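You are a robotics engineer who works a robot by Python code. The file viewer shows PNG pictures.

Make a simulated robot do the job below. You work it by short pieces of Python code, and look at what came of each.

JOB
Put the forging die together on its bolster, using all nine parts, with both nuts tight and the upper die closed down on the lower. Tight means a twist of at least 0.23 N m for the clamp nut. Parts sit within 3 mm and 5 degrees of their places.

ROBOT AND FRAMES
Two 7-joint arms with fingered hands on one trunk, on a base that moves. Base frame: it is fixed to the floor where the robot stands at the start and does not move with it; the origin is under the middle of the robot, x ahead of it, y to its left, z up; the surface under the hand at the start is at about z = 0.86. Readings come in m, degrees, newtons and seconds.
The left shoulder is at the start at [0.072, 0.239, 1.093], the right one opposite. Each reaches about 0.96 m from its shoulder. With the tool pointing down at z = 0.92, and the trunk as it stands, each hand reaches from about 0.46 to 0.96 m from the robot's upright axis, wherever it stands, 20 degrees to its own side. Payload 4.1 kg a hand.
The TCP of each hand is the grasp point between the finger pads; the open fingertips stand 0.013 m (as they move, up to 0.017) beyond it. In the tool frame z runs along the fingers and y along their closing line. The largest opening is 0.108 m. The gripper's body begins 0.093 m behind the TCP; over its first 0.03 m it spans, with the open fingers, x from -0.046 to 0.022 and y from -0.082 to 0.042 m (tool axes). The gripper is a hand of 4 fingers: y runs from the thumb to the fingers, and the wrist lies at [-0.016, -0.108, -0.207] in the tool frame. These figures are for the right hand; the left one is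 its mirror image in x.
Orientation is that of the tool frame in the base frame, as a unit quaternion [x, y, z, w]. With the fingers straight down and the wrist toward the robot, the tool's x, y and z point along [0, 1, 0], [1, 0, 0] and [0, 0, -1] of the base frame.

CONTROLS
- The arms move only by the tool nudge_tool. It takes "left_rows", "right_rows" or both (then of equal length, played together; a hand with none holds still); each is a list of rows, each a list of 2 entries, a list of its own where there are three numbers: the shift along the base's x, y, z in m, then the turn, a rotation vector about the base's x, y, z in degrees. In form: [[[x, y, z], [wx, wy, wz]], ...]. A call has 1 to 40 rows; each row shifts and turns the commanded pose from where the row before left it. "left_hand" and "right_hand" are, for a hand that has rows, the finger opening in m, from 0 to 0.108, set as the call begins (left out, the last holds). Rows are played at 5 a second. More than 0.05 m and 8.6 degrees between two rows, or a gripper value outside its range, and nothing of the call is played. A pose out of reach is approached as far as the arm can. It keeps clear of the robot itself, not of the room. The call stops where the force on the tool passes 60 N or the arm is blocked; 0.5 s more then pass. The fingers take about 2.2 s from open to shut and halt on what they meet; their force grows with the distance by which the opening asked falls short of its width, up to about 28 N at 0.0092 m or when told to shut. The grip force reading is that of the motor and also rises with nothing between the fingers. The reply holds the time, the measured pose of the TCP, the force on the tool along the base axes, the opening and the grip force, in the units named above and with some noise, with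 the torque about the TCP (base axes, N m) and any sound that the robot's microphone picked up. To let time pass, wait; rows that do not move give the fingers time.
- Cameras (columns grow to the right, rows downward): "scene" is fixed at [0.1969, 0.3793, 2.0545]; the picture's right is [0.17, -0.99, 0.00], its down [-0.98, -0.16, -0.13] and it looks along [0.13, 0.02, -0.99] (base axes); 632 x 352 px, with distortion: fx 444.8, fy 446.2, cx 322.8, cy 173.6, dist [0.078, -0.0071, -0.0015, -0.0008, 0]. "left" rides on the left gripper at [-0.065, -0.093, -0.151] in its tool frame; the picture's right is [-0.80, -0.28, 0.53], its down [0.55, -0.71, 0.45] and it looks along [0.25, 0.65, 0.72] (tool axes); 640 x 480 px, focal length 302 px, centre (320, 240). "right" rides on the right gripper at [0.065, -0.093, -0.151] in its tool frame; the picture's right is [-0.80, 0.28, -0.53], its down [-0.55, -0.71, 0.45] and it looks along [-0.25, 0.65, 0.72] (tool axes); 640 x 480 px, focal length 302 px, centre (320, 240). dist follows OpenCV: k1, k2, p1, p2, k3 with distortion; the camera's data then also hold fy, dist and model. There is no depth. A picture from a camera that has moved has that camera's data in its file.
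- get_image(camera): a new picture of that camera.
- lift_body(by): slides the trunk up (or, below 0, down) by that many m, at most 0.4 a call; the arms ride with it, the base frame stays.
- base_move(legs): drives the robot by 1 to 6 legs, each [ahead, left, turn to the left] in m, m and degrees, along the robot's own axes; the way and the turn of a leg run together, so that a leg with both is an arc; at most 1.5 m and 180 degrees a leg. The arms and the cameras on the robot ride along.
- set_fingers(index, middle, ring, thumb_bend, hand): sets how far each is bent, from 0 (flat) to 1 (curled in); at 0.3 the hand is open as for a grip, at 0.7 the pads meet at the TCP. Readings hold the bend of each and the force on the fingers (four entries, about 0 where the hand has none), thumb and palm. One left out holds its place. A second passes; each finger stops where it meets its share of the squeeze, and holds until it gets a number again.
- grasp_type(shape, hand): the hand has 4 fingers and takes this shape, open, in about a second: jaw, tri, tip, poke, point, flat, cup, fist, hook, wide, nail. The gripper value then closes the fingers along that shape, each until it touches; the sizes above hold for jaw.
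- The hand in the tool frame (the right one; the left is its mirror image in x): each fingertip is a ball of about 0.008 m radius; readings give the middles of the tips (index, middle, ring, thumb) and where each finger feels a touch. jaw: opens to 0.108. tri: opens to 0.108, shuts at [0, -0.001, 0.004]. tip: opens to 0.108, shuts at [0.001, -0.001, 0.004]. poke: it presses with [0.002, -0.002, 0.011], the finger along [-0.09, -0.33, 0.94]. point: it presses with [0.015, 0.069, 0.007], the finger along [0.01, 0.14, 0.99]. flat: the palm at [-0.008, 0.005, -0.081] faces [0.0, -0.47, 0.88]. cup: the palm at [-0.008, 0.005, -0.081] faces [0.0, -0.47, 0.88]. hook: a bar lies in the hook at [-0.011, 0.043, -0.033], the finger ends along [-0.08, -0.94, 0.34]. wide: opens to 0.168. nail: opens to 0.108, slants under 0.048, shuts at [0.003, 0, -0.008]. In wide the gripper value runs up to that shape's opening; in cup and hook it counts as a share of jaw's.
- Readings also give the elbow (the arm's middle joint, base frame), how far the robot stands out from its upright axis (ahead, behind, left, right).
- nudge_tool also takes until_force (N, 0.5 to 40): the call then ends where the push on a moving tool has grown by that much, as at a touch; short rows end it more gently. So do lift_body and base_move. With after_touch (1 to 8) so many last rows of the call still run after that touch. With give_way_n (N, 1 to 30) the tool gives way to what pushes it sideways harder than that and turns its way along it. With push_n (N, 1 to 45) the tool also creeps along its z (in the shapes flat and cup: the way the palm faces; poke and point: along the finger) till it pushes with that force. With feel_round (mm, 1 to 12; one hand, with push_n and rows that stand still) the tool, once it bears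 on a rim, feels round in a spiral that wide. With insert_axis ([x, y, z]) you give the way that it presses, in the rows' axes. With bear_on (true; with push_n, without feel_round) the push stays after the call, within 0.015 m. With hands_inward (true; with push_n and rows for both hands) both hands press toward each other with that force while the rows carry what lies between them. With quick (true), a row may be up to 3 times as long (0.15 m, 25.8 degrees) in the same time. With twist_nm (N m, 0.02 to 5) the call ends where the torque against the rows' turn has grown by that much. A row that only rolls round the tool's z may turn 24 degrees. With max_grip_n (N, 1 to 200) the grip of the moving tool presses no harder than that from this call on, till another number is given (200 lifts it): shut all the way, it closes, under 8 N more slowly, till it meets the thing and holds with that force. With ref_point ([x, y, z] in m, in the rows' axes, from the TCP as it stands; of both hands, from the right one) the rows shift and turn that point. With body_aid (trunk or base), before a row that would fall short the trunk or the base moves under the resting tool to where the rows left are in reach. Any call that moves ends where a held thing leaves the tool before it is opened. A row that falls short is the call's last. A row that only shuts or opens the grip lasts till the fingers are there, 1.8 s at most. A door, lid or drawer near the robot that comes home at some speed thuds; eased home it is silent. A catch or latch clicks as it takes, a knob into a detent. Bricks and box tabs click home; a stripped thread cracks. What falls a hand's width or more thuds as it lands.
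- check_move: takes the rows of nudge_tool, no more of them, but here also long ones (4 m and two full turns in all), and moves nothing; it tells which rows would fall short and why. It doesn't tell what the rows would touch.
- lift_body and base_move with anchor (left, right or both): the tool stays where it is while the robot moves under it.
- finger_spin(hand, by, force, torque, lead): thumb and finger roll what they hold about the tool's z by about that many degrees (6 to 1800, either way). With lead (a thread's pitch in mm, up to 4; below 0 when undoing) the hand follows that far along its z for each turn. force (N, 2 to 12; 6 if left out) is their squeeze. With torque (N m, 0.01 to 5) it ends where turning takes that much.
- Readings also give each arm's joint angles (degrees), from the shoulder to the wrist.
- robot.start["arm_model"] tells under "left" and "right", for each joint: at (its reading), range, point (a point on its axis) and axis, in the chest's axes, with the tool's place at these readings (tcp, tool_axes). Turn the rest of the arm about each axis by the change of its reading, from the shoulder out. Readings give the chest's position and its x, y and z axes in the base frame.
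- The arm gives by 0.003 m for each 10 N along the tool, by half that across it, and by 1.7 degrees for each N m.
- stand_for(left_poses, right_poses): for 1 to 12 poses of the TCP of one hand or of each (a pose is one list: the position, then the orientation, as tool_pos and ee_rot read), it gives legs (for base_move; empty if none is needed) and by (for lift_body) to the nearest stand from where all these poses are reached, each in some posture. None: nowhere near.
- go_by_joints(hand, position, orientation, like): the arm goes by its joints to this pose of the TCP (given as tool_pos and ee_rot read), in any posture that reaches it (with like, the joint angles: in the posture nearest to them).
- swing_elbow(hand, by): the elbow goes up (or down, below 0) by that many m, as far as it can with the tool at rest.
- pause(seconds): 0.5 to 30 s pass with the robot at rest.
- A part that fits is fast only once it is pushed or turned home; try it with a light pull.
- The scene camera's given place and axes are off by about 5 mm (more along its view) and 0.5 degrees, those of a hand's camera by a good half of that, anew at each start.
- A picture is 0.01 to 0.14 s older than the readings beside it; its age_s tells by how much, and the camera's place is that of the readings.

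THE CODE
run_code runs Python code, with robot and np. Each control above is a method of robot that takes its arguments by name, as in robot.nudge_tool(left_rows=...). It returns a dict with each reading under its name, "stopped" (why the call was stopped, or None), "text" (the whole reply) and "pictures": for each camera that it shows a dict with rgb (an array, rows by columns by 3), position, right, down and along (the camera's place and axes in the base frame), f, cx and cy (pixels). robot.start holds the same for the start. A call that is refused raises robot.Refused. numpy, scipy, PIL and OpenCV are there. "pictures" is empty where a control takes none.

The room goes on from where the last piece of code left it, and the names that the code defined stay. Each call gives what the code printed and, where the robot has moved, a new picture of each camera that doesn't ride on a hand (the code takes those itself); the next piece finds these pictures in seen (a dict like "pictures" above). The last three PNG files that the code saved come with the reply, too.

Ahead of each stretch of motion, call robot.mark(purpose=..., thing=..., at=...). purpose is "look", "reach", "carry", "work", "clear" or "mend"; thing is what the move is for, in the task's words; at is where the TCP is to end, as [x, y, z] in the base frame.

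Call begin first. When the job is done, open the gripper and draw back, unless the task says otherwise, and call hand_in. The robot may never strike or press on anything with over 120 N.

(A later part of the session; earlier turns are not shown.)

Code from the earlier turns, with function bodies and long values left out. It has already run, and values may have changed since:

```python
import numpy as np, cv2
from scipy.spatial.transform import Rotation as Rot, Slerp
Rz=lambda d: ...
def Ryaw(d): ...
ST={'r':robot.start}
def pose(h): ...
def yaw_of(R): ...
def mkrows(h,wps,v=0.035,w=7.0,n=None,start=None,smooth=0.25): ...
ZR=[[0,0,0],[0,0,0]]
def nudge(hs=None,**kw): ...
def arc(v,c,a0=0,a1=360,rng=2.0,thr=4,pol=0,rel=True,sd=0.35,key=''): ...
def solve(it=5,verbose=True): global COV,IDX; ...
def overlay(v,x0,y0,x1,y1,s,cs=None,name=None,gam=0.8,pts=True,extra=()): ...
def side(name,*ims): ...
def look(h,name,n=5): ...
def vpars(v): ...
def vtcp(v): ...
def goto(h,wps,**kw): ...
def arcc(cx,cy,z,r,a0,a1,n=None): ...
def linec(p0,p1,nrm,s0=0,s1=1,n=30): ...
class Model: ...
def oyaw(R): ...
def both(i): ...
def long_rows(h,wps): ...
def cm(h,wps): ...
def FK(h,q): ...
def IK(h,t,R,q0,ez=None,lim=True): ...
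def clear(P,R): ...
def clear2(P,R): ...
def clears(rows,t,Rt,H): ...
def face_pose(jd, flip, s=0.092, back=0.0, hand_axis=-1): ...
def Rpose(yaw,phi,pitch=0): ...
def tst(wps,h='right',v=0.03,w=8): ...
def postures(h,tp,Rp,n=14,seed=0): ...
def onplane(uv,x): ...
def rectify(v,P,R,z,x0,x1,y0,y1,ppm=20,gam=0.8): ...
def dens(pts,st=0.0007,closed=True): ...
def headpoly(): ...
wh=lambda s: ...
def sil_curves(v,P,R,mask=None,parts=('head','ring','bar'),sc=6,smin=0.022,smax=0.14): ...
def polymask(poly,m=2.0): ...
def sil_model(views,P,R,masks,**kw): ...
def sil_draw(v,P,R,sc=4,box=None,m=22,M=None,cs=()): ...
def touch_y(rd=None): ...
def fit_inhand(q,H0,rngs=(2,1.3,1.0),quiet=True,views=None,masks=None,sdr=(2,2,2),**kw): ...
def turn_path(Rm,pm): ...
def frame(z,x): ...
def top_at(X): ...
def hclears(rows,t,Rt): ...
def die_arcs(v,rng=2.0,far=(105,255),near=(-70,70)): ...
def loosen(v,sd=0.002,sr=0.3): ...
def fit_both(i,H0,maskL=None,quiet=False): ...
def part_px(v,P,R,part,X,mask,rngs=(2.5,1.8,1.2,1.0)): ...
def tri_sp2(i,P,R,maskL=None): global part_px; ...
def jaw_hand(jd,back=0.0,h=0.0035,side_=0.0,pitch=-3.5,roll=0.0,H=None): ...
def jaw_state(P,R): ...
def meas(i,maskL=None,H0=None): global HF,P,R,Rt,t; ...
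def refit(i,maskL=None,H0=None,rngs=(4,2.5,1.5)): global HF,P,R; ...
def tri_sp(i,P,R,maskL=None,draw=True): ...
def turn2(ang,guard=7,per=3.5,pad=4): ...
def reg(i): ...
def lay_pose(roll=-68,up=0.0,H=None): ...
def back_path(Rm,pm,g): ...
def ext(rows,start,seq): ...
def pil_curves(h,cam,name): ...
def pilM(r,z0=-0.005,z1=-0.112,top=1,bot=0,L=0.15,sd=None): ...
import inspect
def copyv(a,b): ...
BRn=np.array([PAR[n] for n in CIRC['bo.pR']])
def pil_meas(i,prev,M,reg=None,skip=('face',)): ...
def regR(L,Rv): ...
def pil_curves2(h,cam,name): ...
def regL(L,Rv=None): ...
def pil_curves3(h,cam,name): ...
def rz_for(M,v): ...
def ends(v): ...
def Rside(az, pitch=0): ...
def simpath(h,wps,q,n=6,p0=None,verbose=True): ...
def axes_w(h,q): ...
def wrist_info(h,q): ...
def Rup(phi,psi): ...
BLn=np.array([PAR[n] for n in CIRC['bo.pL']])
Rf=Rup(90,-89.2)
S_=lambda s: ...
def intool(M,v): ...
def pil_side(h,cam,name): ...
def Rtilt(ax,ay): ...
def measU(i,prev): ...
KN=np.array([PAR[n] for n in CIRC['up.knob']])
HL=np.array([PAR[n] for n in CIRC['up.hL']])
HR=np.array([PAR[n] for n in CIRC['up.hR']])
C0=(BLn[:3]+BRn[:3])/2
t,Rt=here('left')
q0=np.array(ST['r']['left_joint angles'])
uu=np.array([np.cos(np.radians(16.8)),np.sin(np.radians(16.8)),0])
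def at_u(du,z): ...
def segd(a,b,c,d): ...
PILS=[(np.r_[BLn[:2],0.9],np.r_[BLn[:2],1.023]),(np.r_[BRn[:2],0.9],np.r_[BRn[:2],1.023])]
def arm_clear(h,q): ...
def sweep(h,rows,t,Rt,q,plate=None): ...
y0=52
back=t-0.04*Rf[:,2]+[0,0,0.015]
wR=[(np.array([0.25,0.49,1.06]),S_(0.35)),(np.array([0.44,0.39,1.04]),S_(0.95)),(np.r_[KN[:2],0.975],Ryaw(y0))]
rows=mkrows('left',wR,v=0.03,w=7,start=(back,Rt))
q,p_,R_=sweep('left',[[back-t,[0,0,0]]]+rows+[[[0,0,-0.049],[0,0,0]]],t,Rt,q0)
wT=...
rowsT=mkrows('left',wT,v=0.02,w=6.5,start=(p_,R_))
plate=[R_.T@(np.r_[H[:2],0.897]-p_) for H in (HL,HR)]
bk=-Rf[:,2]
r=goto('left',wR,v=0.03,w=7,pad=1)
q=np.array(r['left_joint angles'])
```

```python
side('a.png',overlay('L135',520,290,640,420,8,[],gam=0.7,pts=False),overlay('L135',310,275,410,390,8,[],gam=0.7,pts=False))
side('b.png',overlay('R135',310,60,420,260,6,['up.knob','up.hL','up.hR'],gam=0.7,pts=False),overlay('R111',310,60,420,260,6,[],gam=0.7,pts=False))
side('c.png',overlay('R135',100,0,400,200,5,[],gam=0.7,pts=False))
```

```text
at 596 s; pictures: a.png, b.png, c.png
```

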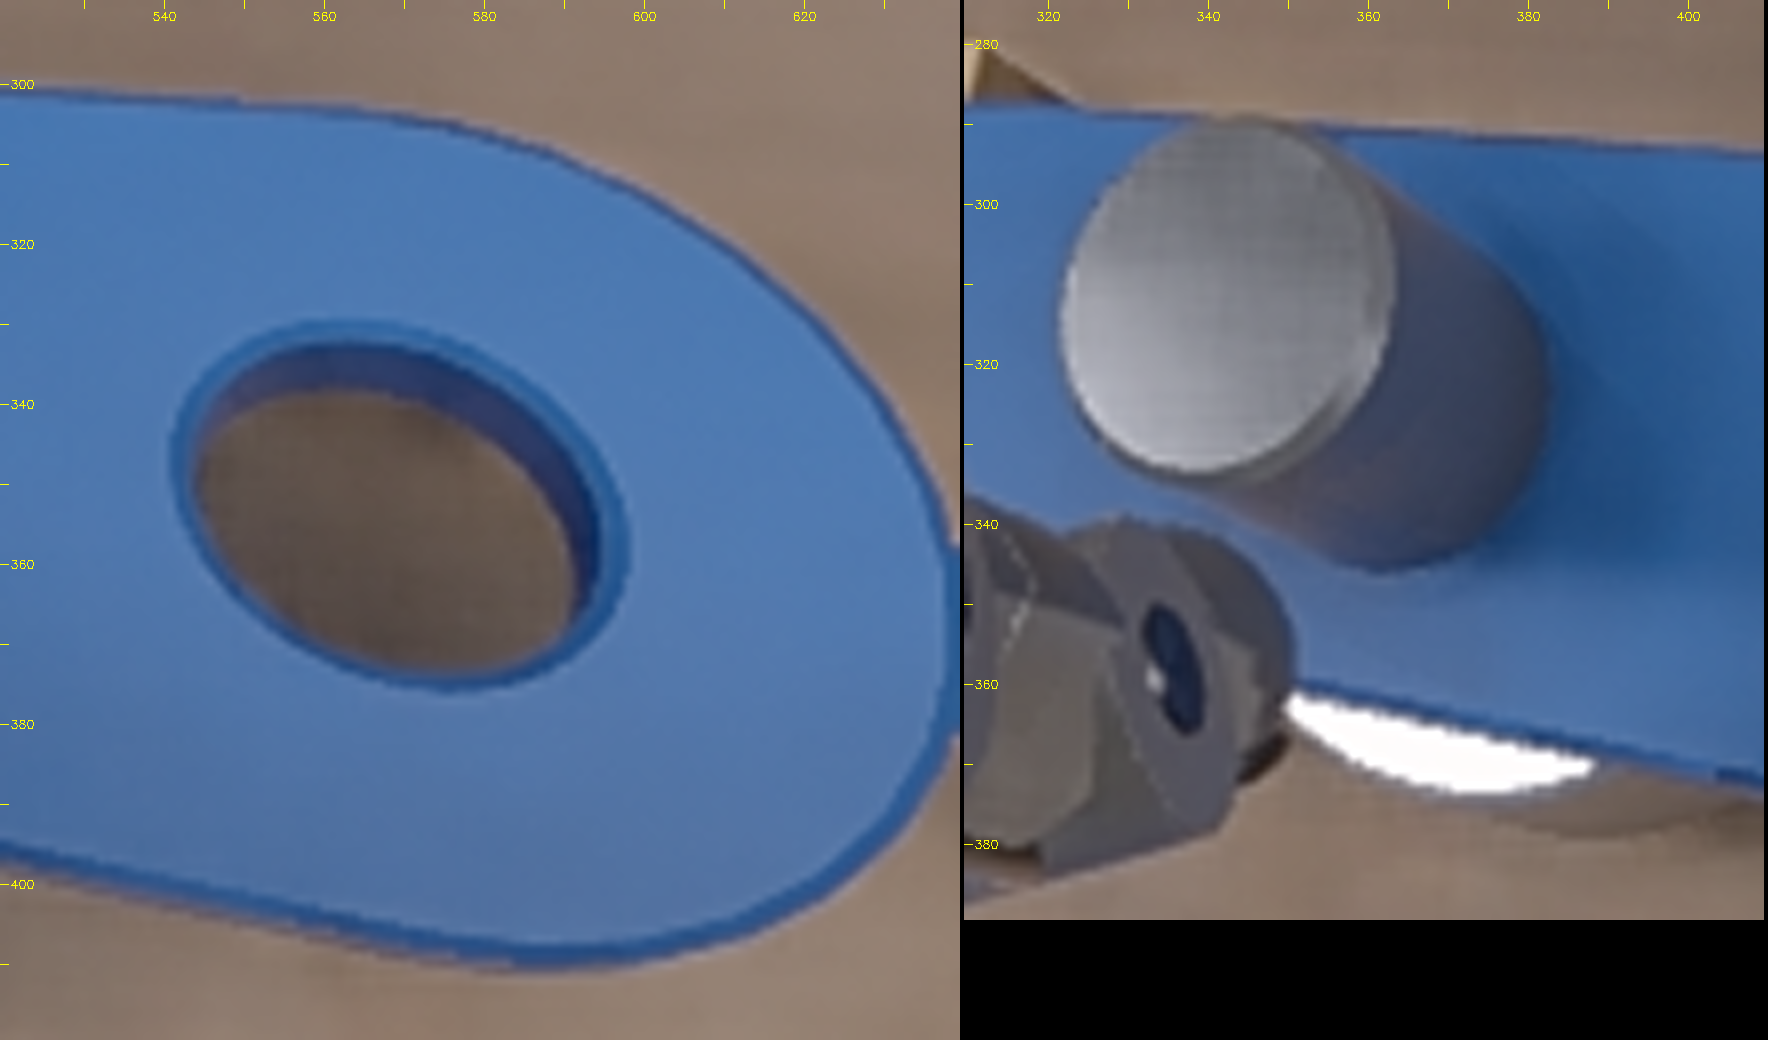

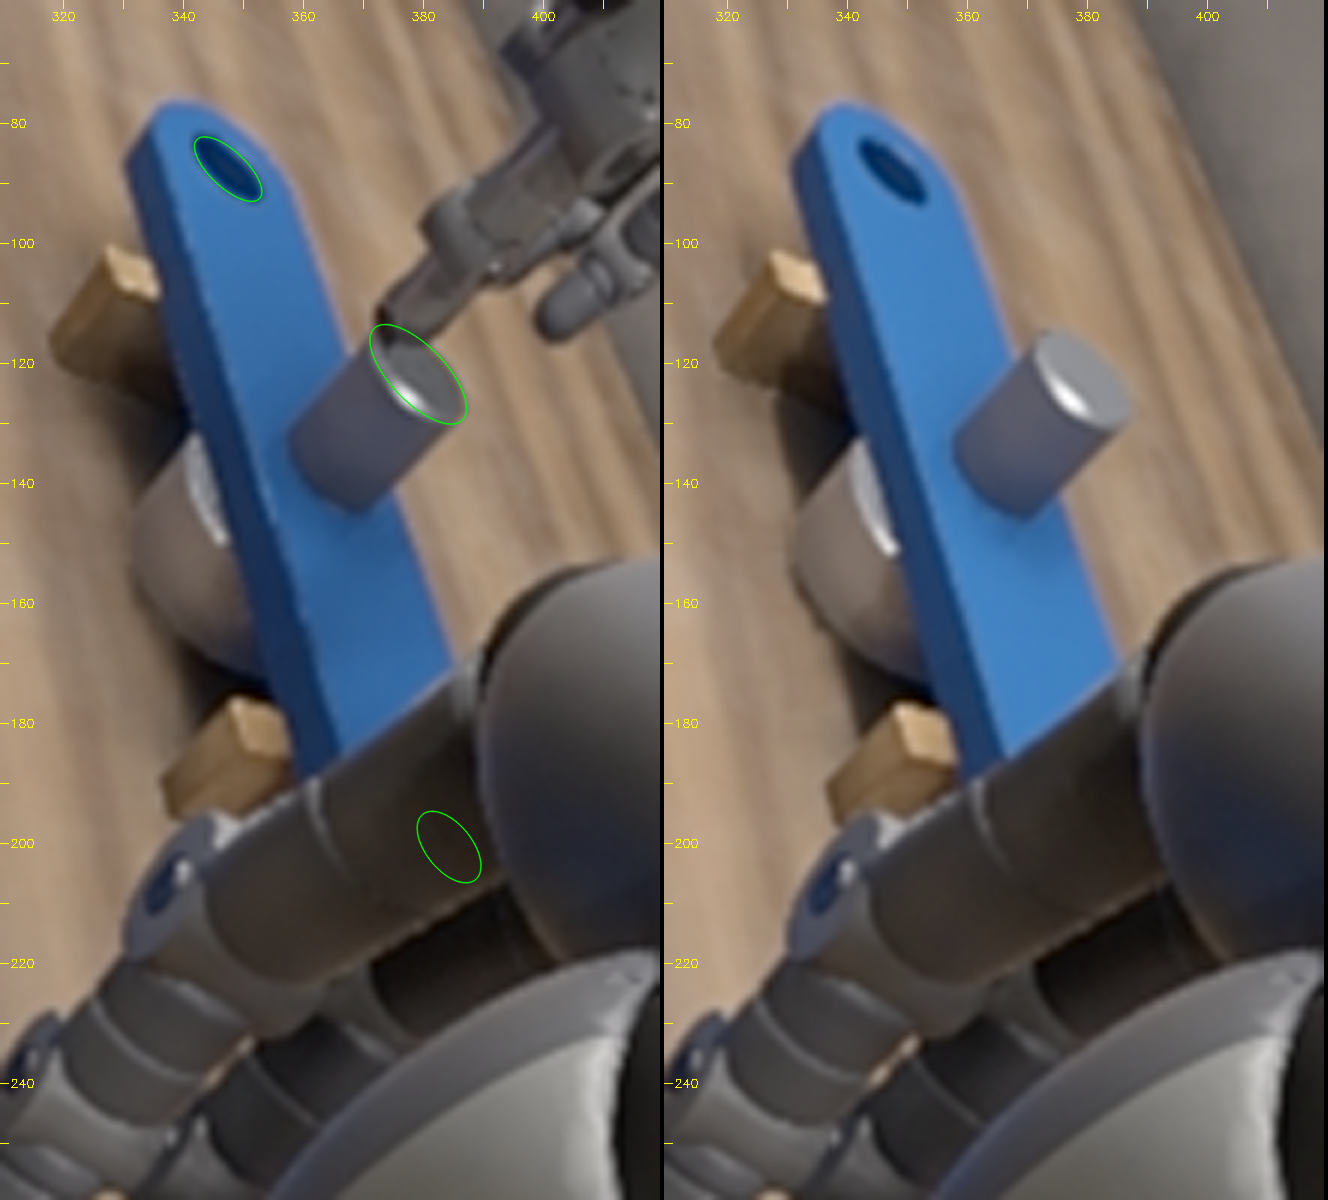

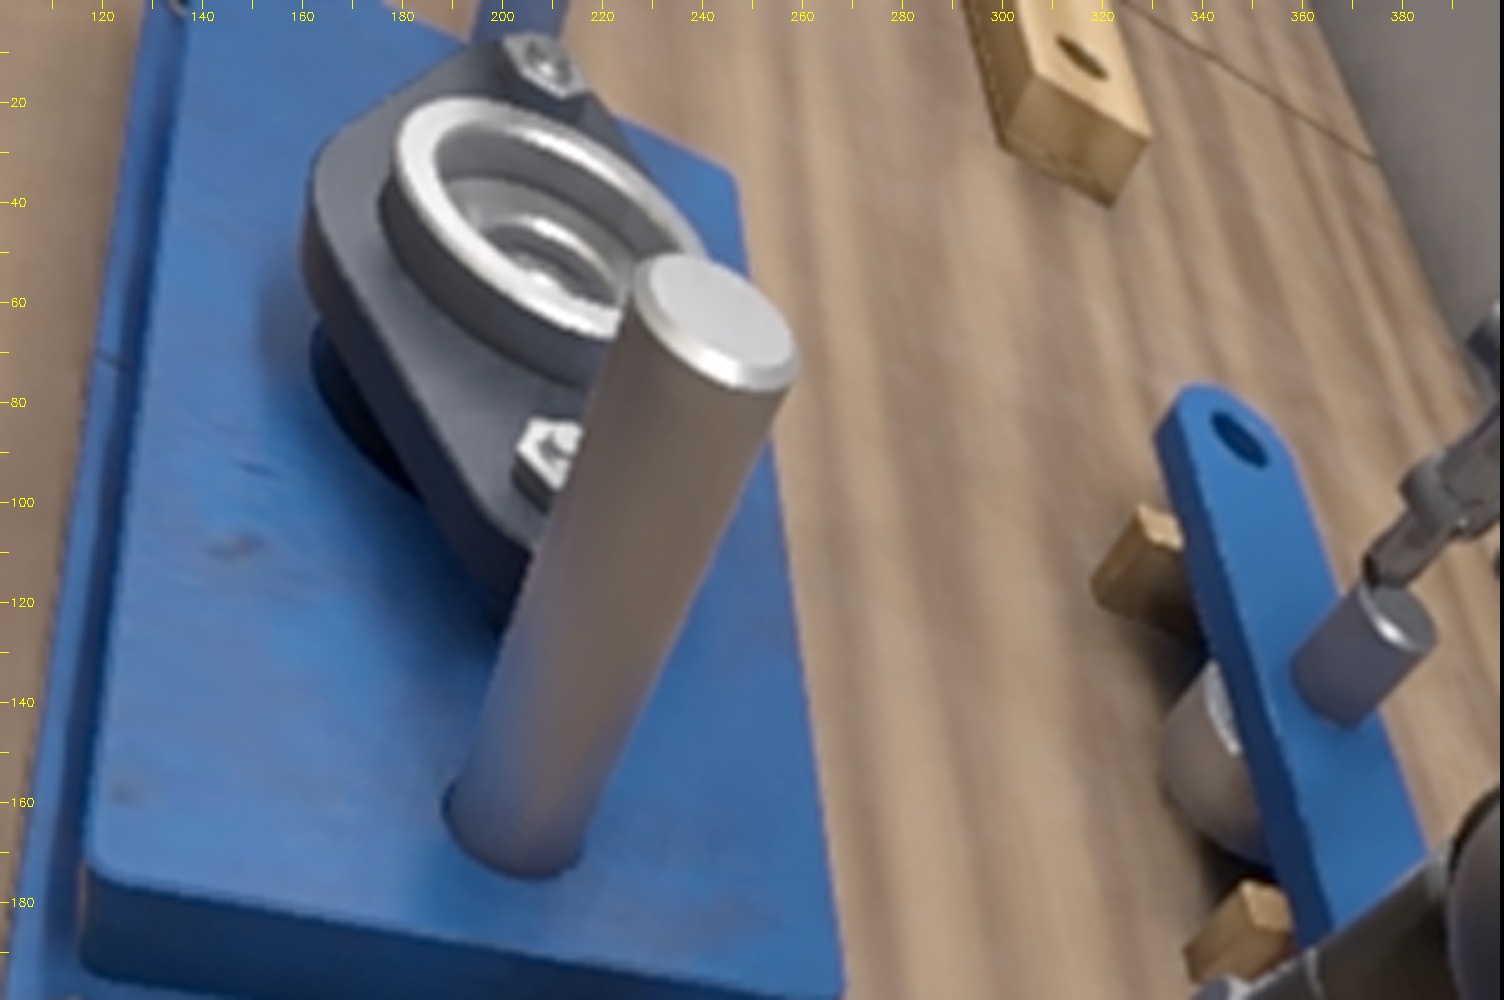

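```python
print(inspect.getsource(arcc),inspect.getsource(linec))
def stadium(h,cam,ya,yb,sgn_end=None,side_=None,n=40,ang=(5,175)):
    w,c,T_=h['w'],h['c'],h['T']
    if sgn_end is not None:
        a=np.radians(np.linspace(*ang,n)); N=np.c_[np.cos(a),sgn_end*np.sin(a),0*a]; X=N*w+[0,sgn_end*h['d'],0]
    else:
        N=np.tile([side_,0,0.],(n,1)); X=np.c_[np.full(n,side_*w),np.linspace(ya,yb,n),np.zeros(n)]
    return X,N
def sil(h,cam,X,N):
    X=X.copy(); f=((cam-X)*N).sum(1); X[:,2]=np.where(f>0,-h['T']+h['c'],-h['c']); return X,N
def up_curves(h,cam,name):
    o=[]; d=h['d']; c=h['c']; a=np.degrees(np.arctan2(cam[1],cam[0])); rk=h['rk']
    if name=='left':
        o.append(('hso',arcc(0,-d,0,h['rs']+c,0,360),1))
        for s_ in (1,-1): o.append((f'e{s_}',sil(h,cam,*stadium(h,cam,-0.118,-0.045,None,s_)),0))
        o.append(('end',sil(h,cam,*stadium(h,cam,0,0,-1)),0))
        o.append(('kbase',arcc(0,0,0,rk,a-60,a+60),1))
        o.append(('ktop',arcc(0,0,h['hk']-0.001,rk,a-70,a+70),0))
        if h.get('kfar',0): o.append(('kfar',arcc(0,0,h['hk']-0.001,rk,a+100,a+260),0))
    elif name=='right':
        b=np.degrees(np.arctan2(cam[1]-d,cam[0]))
        o.append(('hb',arcc(0,d,-c,h['rb'],b+100,b+260),1)); o.append(('hbn',arcc(0,d,0,h['rb']+c,b-60,b+60),1))
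        for s_ in (1,-1): o.append((f'e{s_}',sil(h,cam,*stadium(h,cam,h['y0'],0.118,None,s_)),0))
        o.append(('end',sil(h,cam,*stadium(h,cam,0,0,1)),0))
    elif name=='scene':
        o+= [('hs',arcc(0,-d,-c,h['rs'],0,360),1),('hb',arcc(0,d,-c,h['rb'],0,360),1),('ktop',arcc(0,0,h['hk']-0.001,rk,0,360),0)]
        for s_ in (1,-1): o.append((f'e{s_}',sil(h,cam,*stadium(h,cam,-0.118,0.118,None,s_)),0)); o.append((f'end{s_}',sil(h,cam,*stadium(h,cam,0,0,s_)),0))
    return o
UP=Model(up_curves,dict(d=0.12,w=0.028,c=0.001,T=0.014,rs=0.0103,rb=0.0128,rk=0.016,hk=0.037,kfar=1,y0=0.03),{'w':0.001,'T':0.002,'rs':0.0004,'rb':0.0004,'rk':0.0005,'hk':0.002,'c':0.0003})
loosen('L135',0.0015,0.15); arc('L135','up.knob',100,260,1.5); arc('L135','up.hR',0,360,1.5,pol=1); vpars('R135'); arc('R135','up.hL',0,360,1.5,pol=1); arc('R135','d3.near',-70,0,1.5,pol=-1); arc('R135','st.L',100,260,1.5,pol=-1); solve(3,5)
PU0=np.r_[(HL[:2]+HR[:2])/2,0.912]; RU0=Rz(16.8)
UP.fit(['L135','R135','S132'],PU0,RU0,sd_p=(0.002,)*3,sd_r=(0.2,0.2,1),rngs=(3,2,1.2),fit_shape=True)
side('a.png',UP.draw('L135',300,270,640,430,4)); side('b.png',UP.draw('R135',310,60,420,200,6),UP.draw('S132',290,95,420,155,8))
```

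```text
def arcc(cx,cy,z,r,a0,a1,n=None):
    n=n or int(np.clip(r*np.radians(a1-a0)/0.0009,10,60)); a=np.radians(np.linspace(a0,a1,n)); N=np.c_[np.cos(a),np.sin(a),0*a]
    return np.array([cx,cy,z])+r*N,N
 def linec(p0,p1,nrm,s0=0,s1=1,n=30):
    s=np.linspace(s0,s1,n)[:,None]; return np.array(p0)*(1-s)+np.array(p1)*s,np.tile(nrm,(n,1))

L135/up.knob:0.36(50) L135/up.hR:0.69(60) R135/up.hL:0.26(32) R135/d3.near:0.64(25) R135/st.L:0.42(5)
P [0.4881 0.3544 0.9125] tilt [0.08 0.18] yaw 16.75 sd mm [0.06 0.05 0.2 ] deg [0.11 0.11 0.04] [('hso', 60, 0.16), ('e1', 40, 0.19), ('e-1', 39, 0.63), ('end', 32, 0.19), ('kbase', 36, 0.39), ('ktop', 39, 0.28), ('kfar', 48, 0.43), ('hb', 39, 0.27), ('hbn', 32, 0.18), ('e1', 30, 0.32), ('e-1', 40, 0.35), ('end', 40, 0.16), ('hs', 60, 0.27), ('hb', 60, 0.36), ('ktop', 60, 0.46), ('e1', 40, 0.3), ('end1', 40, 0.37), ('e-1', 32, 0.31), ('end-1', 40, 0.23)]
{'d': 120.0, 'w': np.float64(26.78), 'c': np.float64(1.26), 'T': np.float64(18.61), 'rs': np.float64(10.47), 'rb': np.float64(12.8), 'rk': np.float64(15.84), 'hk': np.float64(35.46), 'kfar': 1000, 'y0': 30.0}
at 596 s; pictures: a.png, b.png
```

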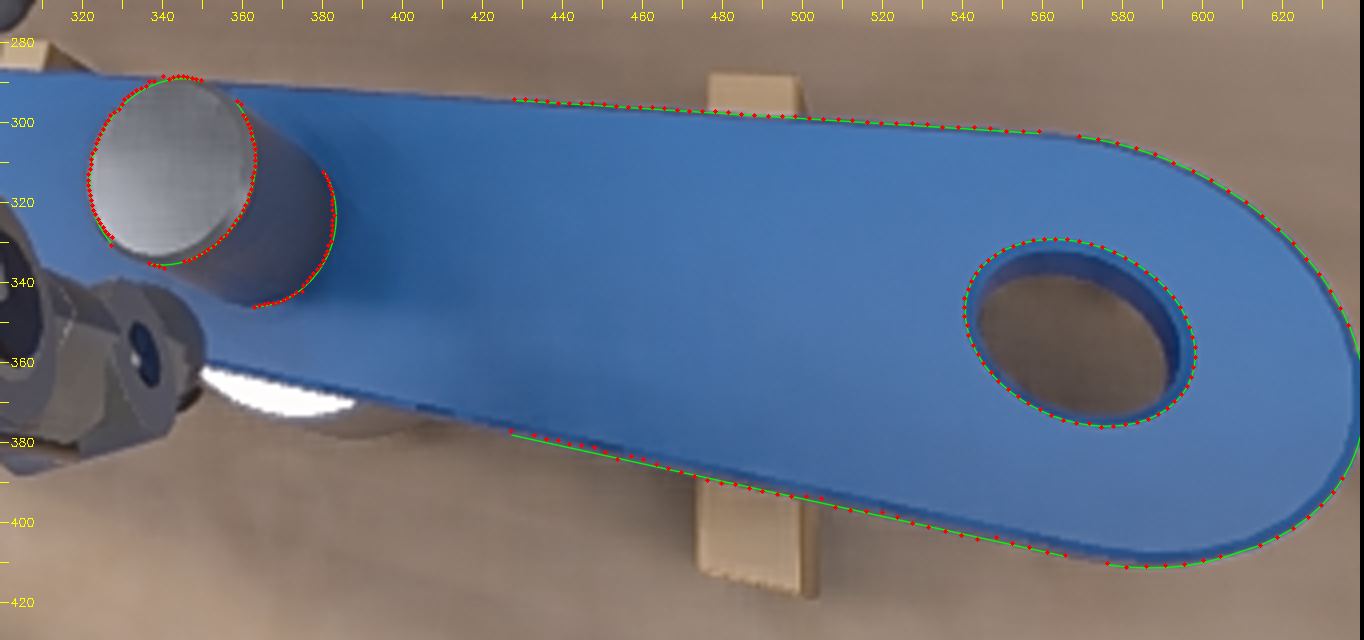

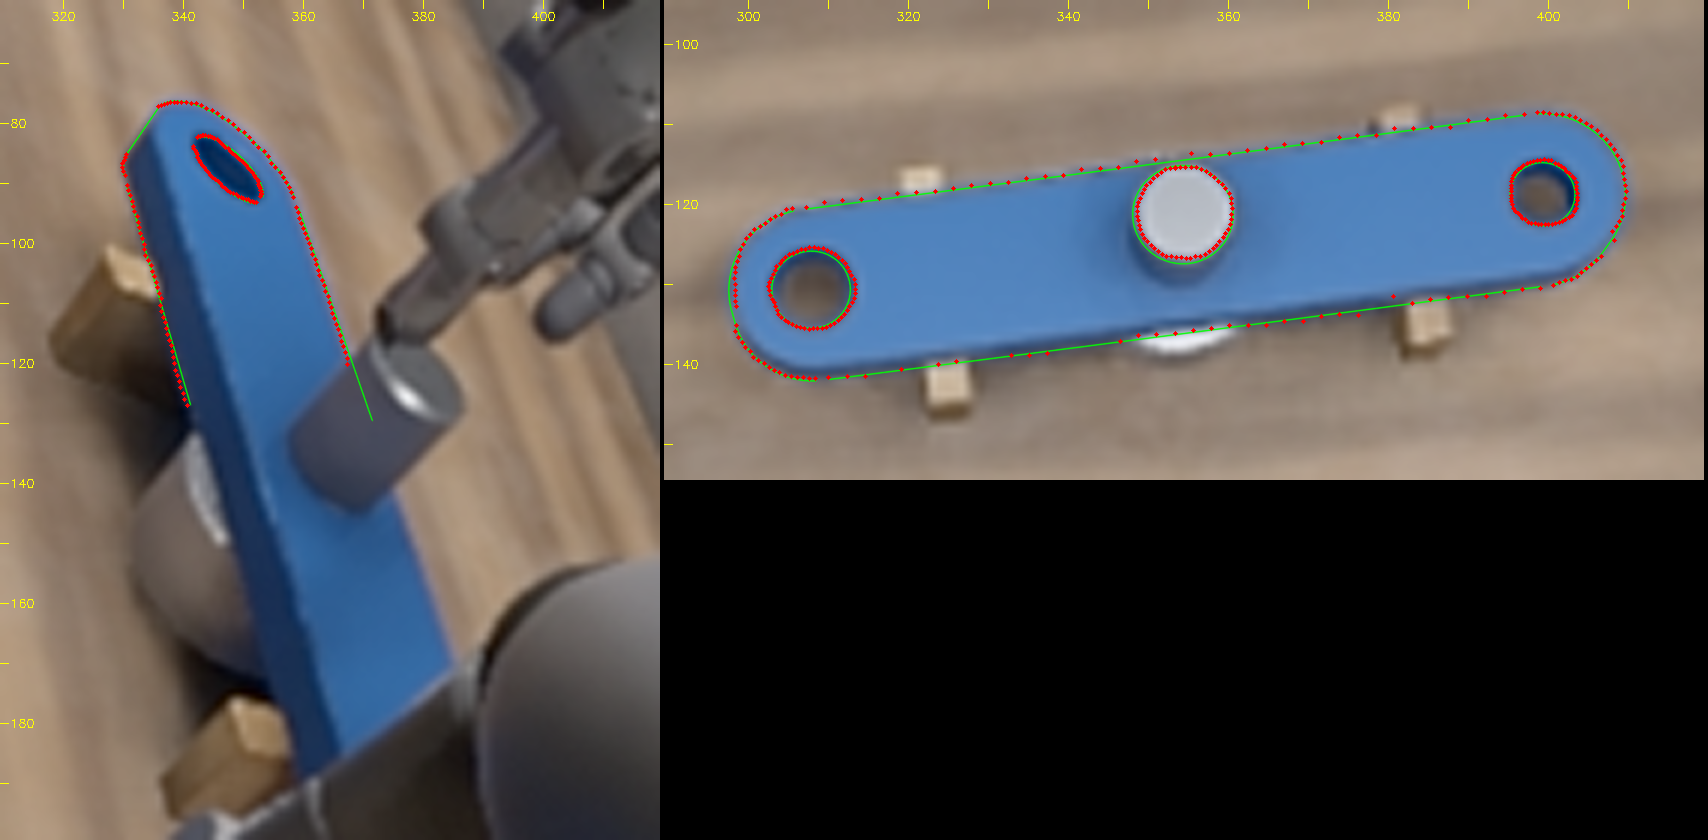

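```python
UP.shape['kfar']=0; UP0=(UP.P.copy(),UP.R.copy())
R52=Ryaw(52); gK=UP.P-R52@np.array([0.0005,-0.0005,0]); gK[2]=0.9285; print(gK)
robot.mark(purpose='reach',thing='upper die',at=gK.round(3).tolist())
r=goto('left',[(gK,R52)],v=0.013,pad=1,open=0.048)
print(arm_clear('left',np.array(r['left_joint angles'])))
look('left','L136')
def upintool(v):
    t,Rt=vtcp(v); P=Rt.T@(UP.P-t); ax=Rt.T@UP.R[:,2]; c=P+ax*(0.0035-P[2])/ax[2]
    print('plate top centre in tool',(P*1000).round(1),'shank axis at the tips',(c*1000).round(1),'tilt in tool',np.degrees(ax[:2]).round(2),'yaw rel %.2f'%(oyaw(UP.R)-yaw_of(Rt)))
UP.fit(['L136'],*UP0,sd_p=(0.002,)*3,sd_r=(0.2,0.2,0.5),rngs=(3,2,1.2)); upintool('L136')
side('a.png',UP.draw('L136',240,200,640,420,4))
```

```text
[0.4888 0.3544 0.9285]
t 597.6 stopped: None
left pos [0.4895, 0.3536, 0.9306] yaw 51.72 tilt [0. 0.] F [-0.4, -0.1, 0.8] M [-0.01, 0.02, 0.0] open 0.047 grip 0.0
   ff [0.0, 0.0, 0.0, 0.0, 0.0, 0.1] tips [[-0.0098, 0.0311, 0.0049], [0.0104, 0.0313, 0.0032], [0.0267, -0.0076, -0.0594], [0.0034, -0.0328, 0.003]] 
   q [52.8, 15.2, -60.3, 66.4, 16.5, -89.0, 99.5] elbow [0.114, 0.4579, 1.1577]
  | left joints allow a turn about the tool's z of: [130.0, -40.0]
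   miss mm [ 0.  -0.9  2. ]
(np.float64(0.031), 'elb', 0)
L136 tcp [0.4878 0.3535 0.9304] vs reading (mm) [-1.7 -0.1 -0.2] deg [ 0.06 -0.03  0.05] sd 0.0
P [0.4886 0.3544 0.9132] tilt [ 0.09 -0.13] yaw 16.73 sd mm [0.08 0.06 0.12] deg [0.09 0.11 0.05] [('hso', 60, 0.11), ('e1', 40, 0.3), ('e-1', 35, 0.28), ('end', 20, 0.17), ('kbase', 22, 0.24), ('ktop', 32, 0.24)]
plate top centre in tool [ 0.7  0.5 17.3] shank axis at the tips [0.7 0.5 3.5] tilt in tool [-0.14  0.03] yaw rel -35.04
at 598 s; pictures: scene, a.png
```

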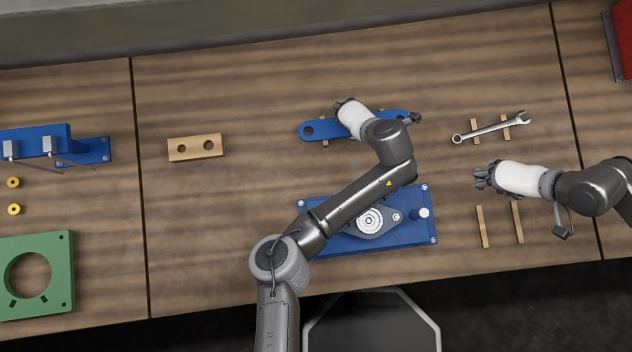

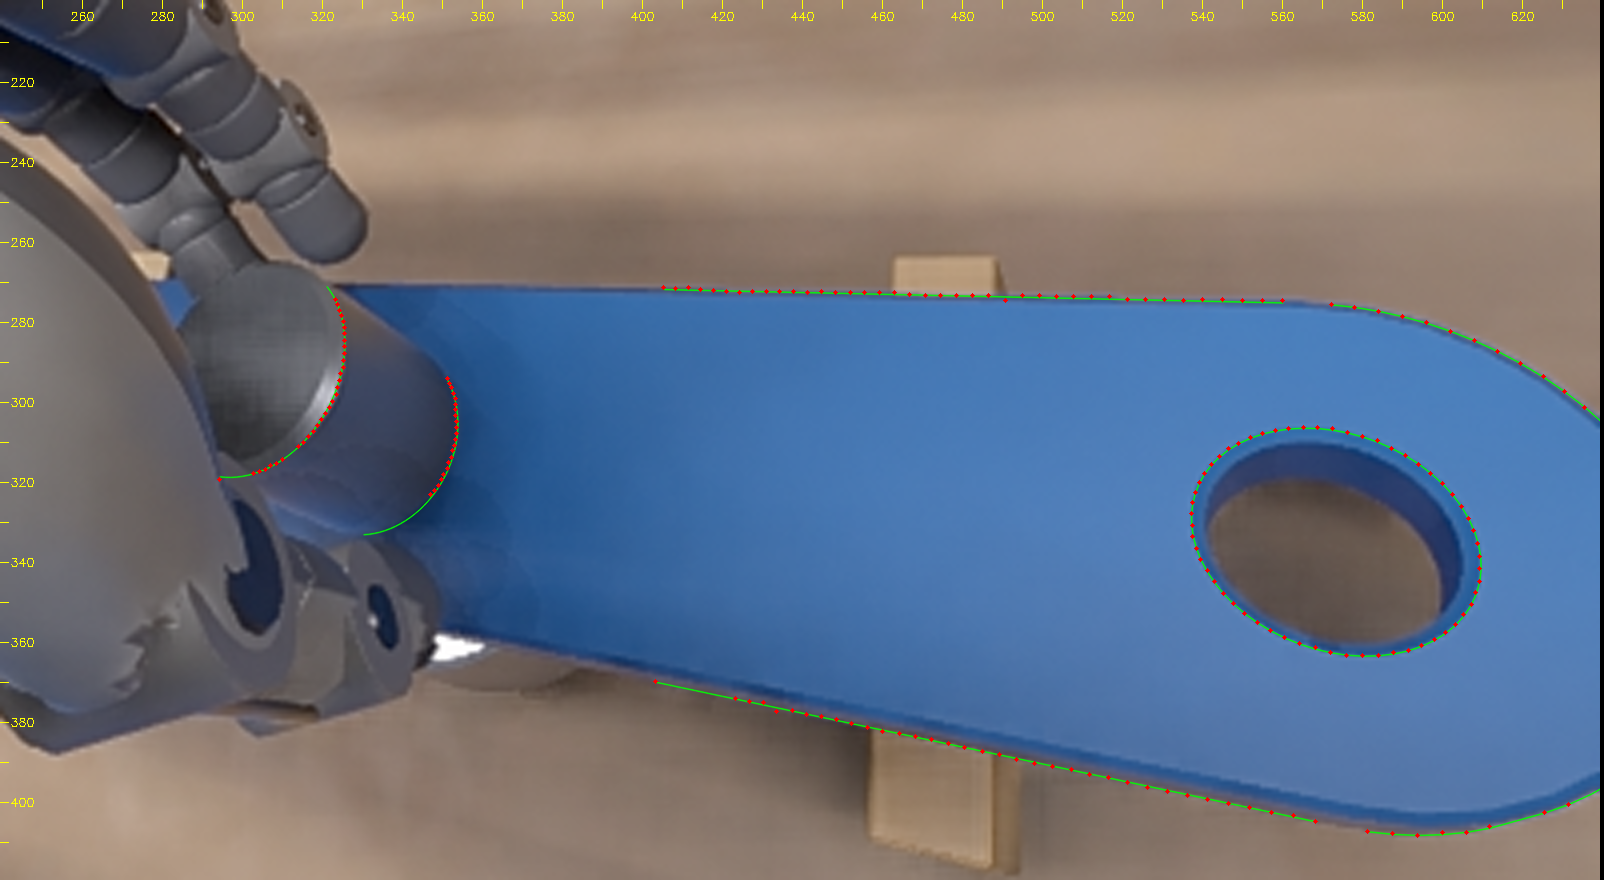

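```python
r=nudge(left_rows=[[[0,0,-0.002],[0,0,0]]]+[ZR]*5,left_hand=0.0,max_grip_n=200)
look('left','L137'); UP.fit(['L137'],*UP0,sd_p=(0.002,)*3,sd_r=(0.3,0.3,1),rngs=(3,2,1.2)); upintool('L137')
robot.mark(purpose='carry',thing='upper die',at=[0.249,0.282,1.068])
r=nudge(left_rows=[[[0,0,z],[0,0,0]] for z in (0.002,0.003,0.003,0.003,0.003,0.002)]+[ZR]*2)
both(138)
t,Rt=vtcp('L138'); t0,R0=vtcp('L137')
UP.fit(['L138'],UP.P+(t-t0)-[0,0,0.0015],UP.R,sd_p=(0.003,)*3,sd_r=(3,3,3),rngs=(8,5,3,2,1.2)); upintool('L138')
side('a.png',UP.draw('L138',240,200,640,420,4)); side('b.png',UP.draw('R138',310,60,420,200,6))
```

```text
t 599.3 stopped: None
left pos [0.4905, 0.3526, 0.927] yaw 51.72 tilt [ 0.07 -0.15] F [-0.2, -0.8, -0.2] M [0.05, -0.02, -0.06] open 0.0222 grip 27.9
   ff [14.3, 11.9, 0.0, 0.0, 23.9, 0.0] tips [[-0.009, 0.017, 0.0046], [0.0091, 0.0184, 0.0042], [0.0272, -0.0078, -0.0647], [0.0005, -0.0214, 0.0027]] 
   q [52.7, 14.9, -60.5, 65.7, 16.3, -88.4, 99.7] elbow [0.1179, 0.4533, 1.155]
  | left_touch: [[-0.0065, 0.0129, 0.0038], [0.0077, 0.0151, 0.0042], -, [0.001, -0.016, 0.0031]]
  | left joints allow a turn about the tool's z of: [90.0, -40.0]
L137 tcp [0.4895 0.3519 0.9271] vs reading (mm) [-1.  -0.7  0.1] deg [ 0.12 -0.04  0.05] sd 0.0
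P [0.4894 0.3538 0.9134] tilt [ 0.17 -0.17] yaw 16.70 sd mm [0.08 0.06 0.19] deg [0.13 0.12 0.06] [('hso', 60, 0.12), ('e1', 40, 0.25), ('e-1', 32, 0.38), ('end', 21, 0.16), ('kbase', 26, 0.29), ('ktop', 34, 0.23)]
plate top centre in tool [ 1.5  0.7 13.7] shank axis at the tips [1.5 0.7 3.5] tilt in tool [-0.34  0.02] yaw rel -35.06
t 601.4 stopped: None
left pos [0.4893, 0.3533, 0.9349] yaw 51.72 tilt [0. 0.] F [-0.4, -2.0, -21.1] M [-0.01, -0.04, -0.08] open 0.0196 grip 28.3
   ff [13.1, 11.6, 0.0, 0.0, 22.2, 0.0] tips [[-0.01, 0.0162, 0.0036], [0.0122, 0.0188, 0.0046], [0.0273, -0.0038, -0.0717], [0.0005, -0.0214, 0.0027]] 
   q [53.0, 15.9, -60.6, 68.1, 17.0, -89.9, 99.9] elbow [0.115, 0.4633, 1.1594]
  | left_touch: [[-0.0077, 0.013, 0.0035], [0.0099, 0.0156, 0.0039], -, [0.0017, -0.0152, 0.0031]]
  | left joints allow a turn about the tool's z of: [130.0, -40.0]
L138 tcp [0.4874 0.3526 0.9344] vs reading (mm) [-1.9 -0.7 -0.5] deg [-0.02 -0.09  0.03] sd 0.0
R138 tcp [0.3716 0.0187 0.9994] vs reading (mm) [-0.   0.4 -0.1] deg [0.04 0.02 0.  ] sd 0.0
P [0.4871 0.3553 0.9131] tilt [ 0.17 -0.2 ] yaw 17.31 sd mm [0.09 0.07 0.21] deg [0.14 0.15 0.07] [('hso', 60, 0.12), ('e1', 40, 0.19), ('e-1', 24, 0.28), ('end', 23, 0.17), ('kbase', 24, 0.17), ('ktop', 32, 0.29)]
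plate top centre in tool [ 2.6  0.9 21.5] shank axis at the tips [2.5 0.9 3.5] tilt in tool [-0.34 -0.01] yaw rel -34.43
at 601 s; pictures: scene, a.png, b.png
```

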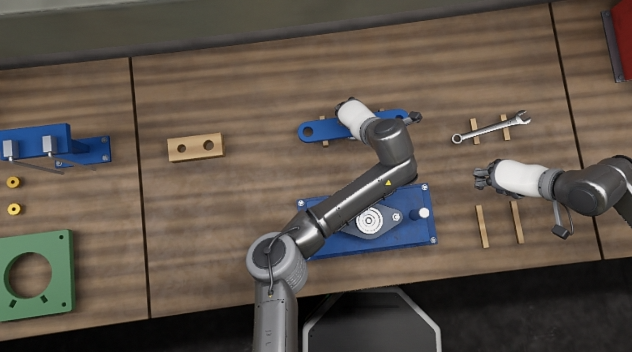

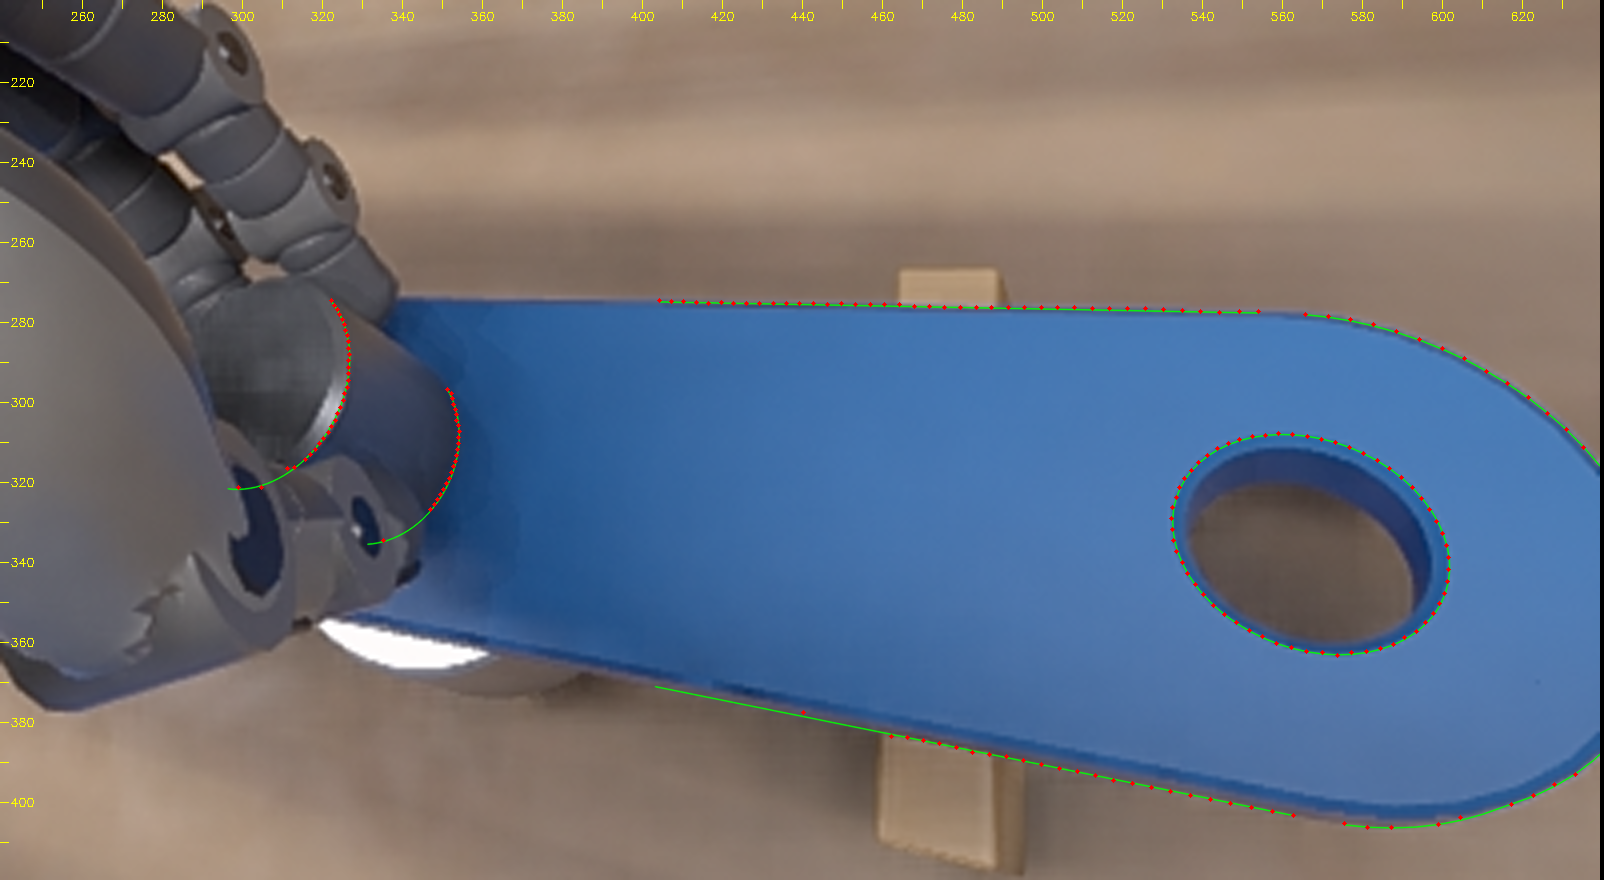

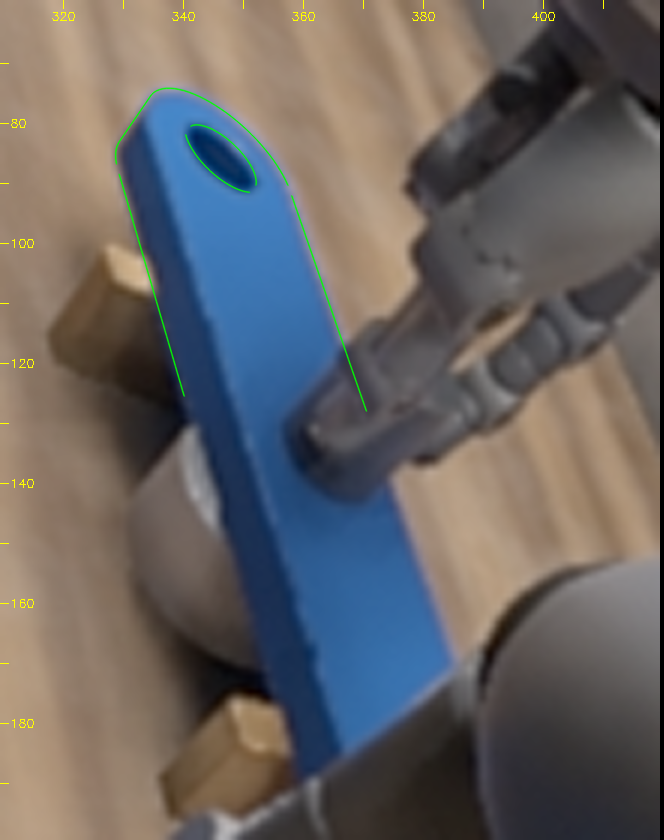

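```python
def hand_on(c,th,s,flip=0,g=0.107,dz=-0.0195):
    """die centre c (plate top), turned by th from how it lies; s=+1 big-hole arm"""
    R=Rz(16.8+th); return np.array(c)+R@np.array([0,s*g,dz]),Ryaw(16.8+th+180*flip)
def cm2(wl,wr):
    print(robot.check_move(left_rows=long_rows('left',wl),right_rows=long_rows('right',wr))['text'].split('\nleft fingertips')[0],'\n')
cB=UP.P.copy(); cB[2]=0.9125; cD=np.r_[C0[:2],1.0025]
qL=np.array(ST['r']['left_joint angles']); qR=np.array(ST['r']['right_joint angles'])
def up(w,dz): return (w[0]+[0,0,dz],w[1])
for sg in (-1,1):
    print('=========== turn',sg)
    seq=[(cB,0),(cB+[0,0,0.05],0),(cB-0.03*uu+[0,0,0.10],sg*20),(cB-0.08*uu+[0,0,0.11],sg*45),(cB-0.14*uu+[0,0,0.11],sg*70),(cD+[0,0,0.02],sg*90),(cD,sg*90)]
    wl=[hand_on(c,th,1) for c,th in seq]; wr=[hand_on(c,th,-1) for c,th in seq]
    wl=[(pose('left')[0]+[0,0,0.05],pose('left')[1]),up(wl[0],0.07)]+wl; wr=[up(wr[0],0.1),up(wr[0],0.07)]+wr
    wr[0]=((pose('right')[0]+wr[1][0])/2+[0,0,0.03],Ryaw(45))
    cm2(wl,wr)
    simpath('left',wl,qL); simpath('right',wr,qR)
```

```text
=========== turn -1
right hand would fall short: row 8, 9 (row 8: joint 6, 7 at its end (1 is at the shoulder); short by 0.115 m and 19.0 degrees; the last pose is in reach with the trunk moved by -0.05 m; with body_aid the robot looks for a place from which the rows are in reach) 

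[ 55.  18. -58.  73.  19. -95.  98.] err 0.0 elbow [0.13 0.47 1.17] wrist [0.41 0.28 1.19] [0.43 0.3  1.15]
[ 46.  40. -59.  90.  26. -68.  69.] err 0.0 elbow [0.05 0.61 1.18] wrist [0.35 0.44 1.17] [0.38 0.45 1.13]
[ 43.  36. -62.  81.  21. -60.  70.] err 0.0 elbow [0.05 0.59 1.15] wrist [0.35 0.44 1.1 ] [0.38 0.45 1.06]
[ 45.  39. -60.  88.  24. -66.  70.] err 0.0 elbow [0.05 0.61 1.18] wrist [0.35 0.44 1.15] [0.38 0.45 1.11]
[ 50.  46. -61.  92.  39. -56.  49.] err 0.0 elbow [0.06 0.64 1.22] wrist [0.36 0.48 1.2 ] [0.39 0.47 1.16]
[ 56.  48. -65.  91.  60. -46.  19.] err 0.0 elbow [0.07 0.64 1.25] wrist [0.37 0.49 1.21] [0.4  0.48 1.17]
[ 59.  46. -66.  90.  81. -47. -13.] err 0.0 elbow [0.09 0.63 1.27] wrist [0.39 0.48 1.21] [0.41 0.45 1.17]
[ 58.  48. -67. 104.  85. -50. -23.] err 0.0 elbow [0.08 0.64 1.26] wrist [0.34 0.42 1.21] [0.35 0.39 1.17]
[ 57.  47. -68. 103.  84. -49. -24.] err 0.0 elbow [0.08 0.64 1.25] wrist [0.34 0.42 1.19] [0.35 0.39 1.15]
[  36.   25.  -16.   88. -139.   77.  172.] err 0.0 elbow [ 0.16 -0.17  1.1 ] wrist [0.38 0.05 1.22] [0.4  0.07 1.17]
[  43.    1.    2.   63. -164.   66.  172.] err 29.8 elbow [ 0.16 -0.01  1.1 ] wrist [0.44 0.16 1.16] [0.47 0.18 1.12]
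[  41.    0.    1.   53. -164.   55.  172.] err 26.3 elbow [ 0.15 -0.01  1.1 ] wrist [0.44 0.16 1.09] [0.47 0.18 1.05]
[  42.    1.    2.   60. -164.   63.  172.] err 28.9 elbow [ 0.16 -0.01  1.1 ] wrist [0.44 0.16 1.14] [0.47 0.18 1.1 ]
[  27.   -8.   10.   88. -164.   71.  172.] err 67.0 elbow [0.06 0.   1.04] wrist [0.36 0.11 1.16] [0.39 0.13 1.12]
[   2.  -23.    9.  109. -164.   57.  172.] err 103.2 elbow [-0.1   0.06  1.02] wrist [0.22 0.09 1.12] [0.26 0.11 1.09]
[ -28.  -23.  -14.  115. -164.   20.  172.] err 138.9 elbow [-0.27  0.05  1.04] wrist [0.06 0.13 1.06] [0.11 0.15 1.05]
[  -5.  -23.  -56.  102.  -62. -115.  105.] err 42.6 elbow [-0.16  0.08  1.03] wrist [0.03 0.3  1.19] [0.06 0.27 1.15]
[  -5.  -23.  -55.   99.  -60. -115.  107.] err 37.8 elbow [-0.15  0.08  1.03] wrist [0.04 0.3  1.17] [0.06 0.28 1.13]
=========== turn 1
left hand would fall short: row 7, 8, 9 (row 7: joint 6, 7 at its end (1 is at the shoulder); short by 0.021 m and 6.0 degrees; another posture of the arm reaches the last pose; with body_aid the robot looks for a place from which the rows are in reach) 

[ 55.  18. -58.  73.  19. -95.  98.] err 0.0 elbow [0.13 0.47 1.17] wrist [0.41 0.28 1.19] [0.43 0.3  1.15]
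[ 46.  40. -59.  90.  26. -68.  69.] err 0.0 elbow [0.05 0.61 1.18] wrist [0.35 0.44 1.17] [0.38 0.45 1.13]
[ 43.  36. -62.  81.  21. -60.  70.] err 0.0 elbow [0.05 0.59 1.15] wrist [0.35 0.44 1.1 ] [0.38 0.45 1.06]
[ 45.  39. -60.  88.  24. -66.  70.] err 0.0 elbow [0.05 0.61 1.18] wrist [0.35 0.44 1.15] [0.38 0.45 1.11]
[ 43.  38. -56. 104.  19. -93.  89.] err 0.0 elbow [0.04 0.6  1.16] wrist [0.3  0.38 1.2 ] [0.32 0.4  1.16]
[  53.   38.  -73.  116.   34. -115.  131.] err 0.0 elbow [0.08 0.59 1.2 ] wrist [0.25 0.3  1.21] [0.27 0.32 1.17]
[  68.   35.  -85.  120.   66. -115.  172.] err 13.9 elbow [0.14 0.56 1.27] wrist [0.23 0.23 1.22] [0.23 0.26 1.17]
[  57.   33.  -72.  127.   76. -115.  172.] err 73.1 elbow [0.11 0.56 1.21] wrist [0.2  0.23 1.22] [0.19 0.24 1.17]
[  52.   32.  -72.  127.   69. -115.  172.] err 70.3 elbow [0.09 0.56 1.18] wrist [0.19 0.23 1.2 ] [0.18 0.25 1.15]
[  36.   25.  -16.   88. -139.   77.  172.] err 0.0 elbow [ 0.16 -0.17  1.1 ] wrist [0.38 0.05 1.22] [0.4  0.07 1.17]
[  43.    1.    2.   63. -164.   66.  172.] err 29.8 elbow [ 0.16 -0.01  1.1 ] wrist [0.44 0.16 1.16] [0.47 0.18 1.12]
[  41.    0.    1.   53. -164.   55.  172.] err 26.3 elbow [ 0.15 -0.01  1.1 ] wrist [0.44 0.16 1.09] [0.47 0.18 1.05]
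[  42.    1.    2.   60. -164.   63.  172.] err 28.9 elbow [ 0.16 -0.01  1.1 ] wrist [0.44 0.16 1.14] [0.47 0.18 1.1 ]
[  48.    3.   -5.   62. -163.   70.  170.] err 0.0 elbow [ 0.18 -0.01  1.13] wrist [0.45 0.18 1.2 ] [0.47 0.2  1.16]
[  51.    4.   -4.   54. -146.   72.  143.] err 0.0 elbow [ 0.2  -0.01  1.15] wrist [0.47 0.18 1.21] [0.48 0.21 1.17]
[  54.    2.   -6.   48. -136.   79.  120.] err 0.0 elbow [0.2  0.01 1.16] wrist [0.47 0.2  1.21] [0.47 0.23 1.17]
[  45.    1.  -13.   66. -130.   92.  114.] err 0.0 elbow [ 0.17 -0.    1.11] wrist [0.4  0.21 1.21] [0.39 0.25 1.17]
[  44.    1.  -13.   64. -131.   90.  112.] err 0.0 elbow [ 0.16 -0.01  1.11] wrist [0.4  0.21 1.19] [0.39 0.25 1.15]
at 601 s; pictures: scene
```

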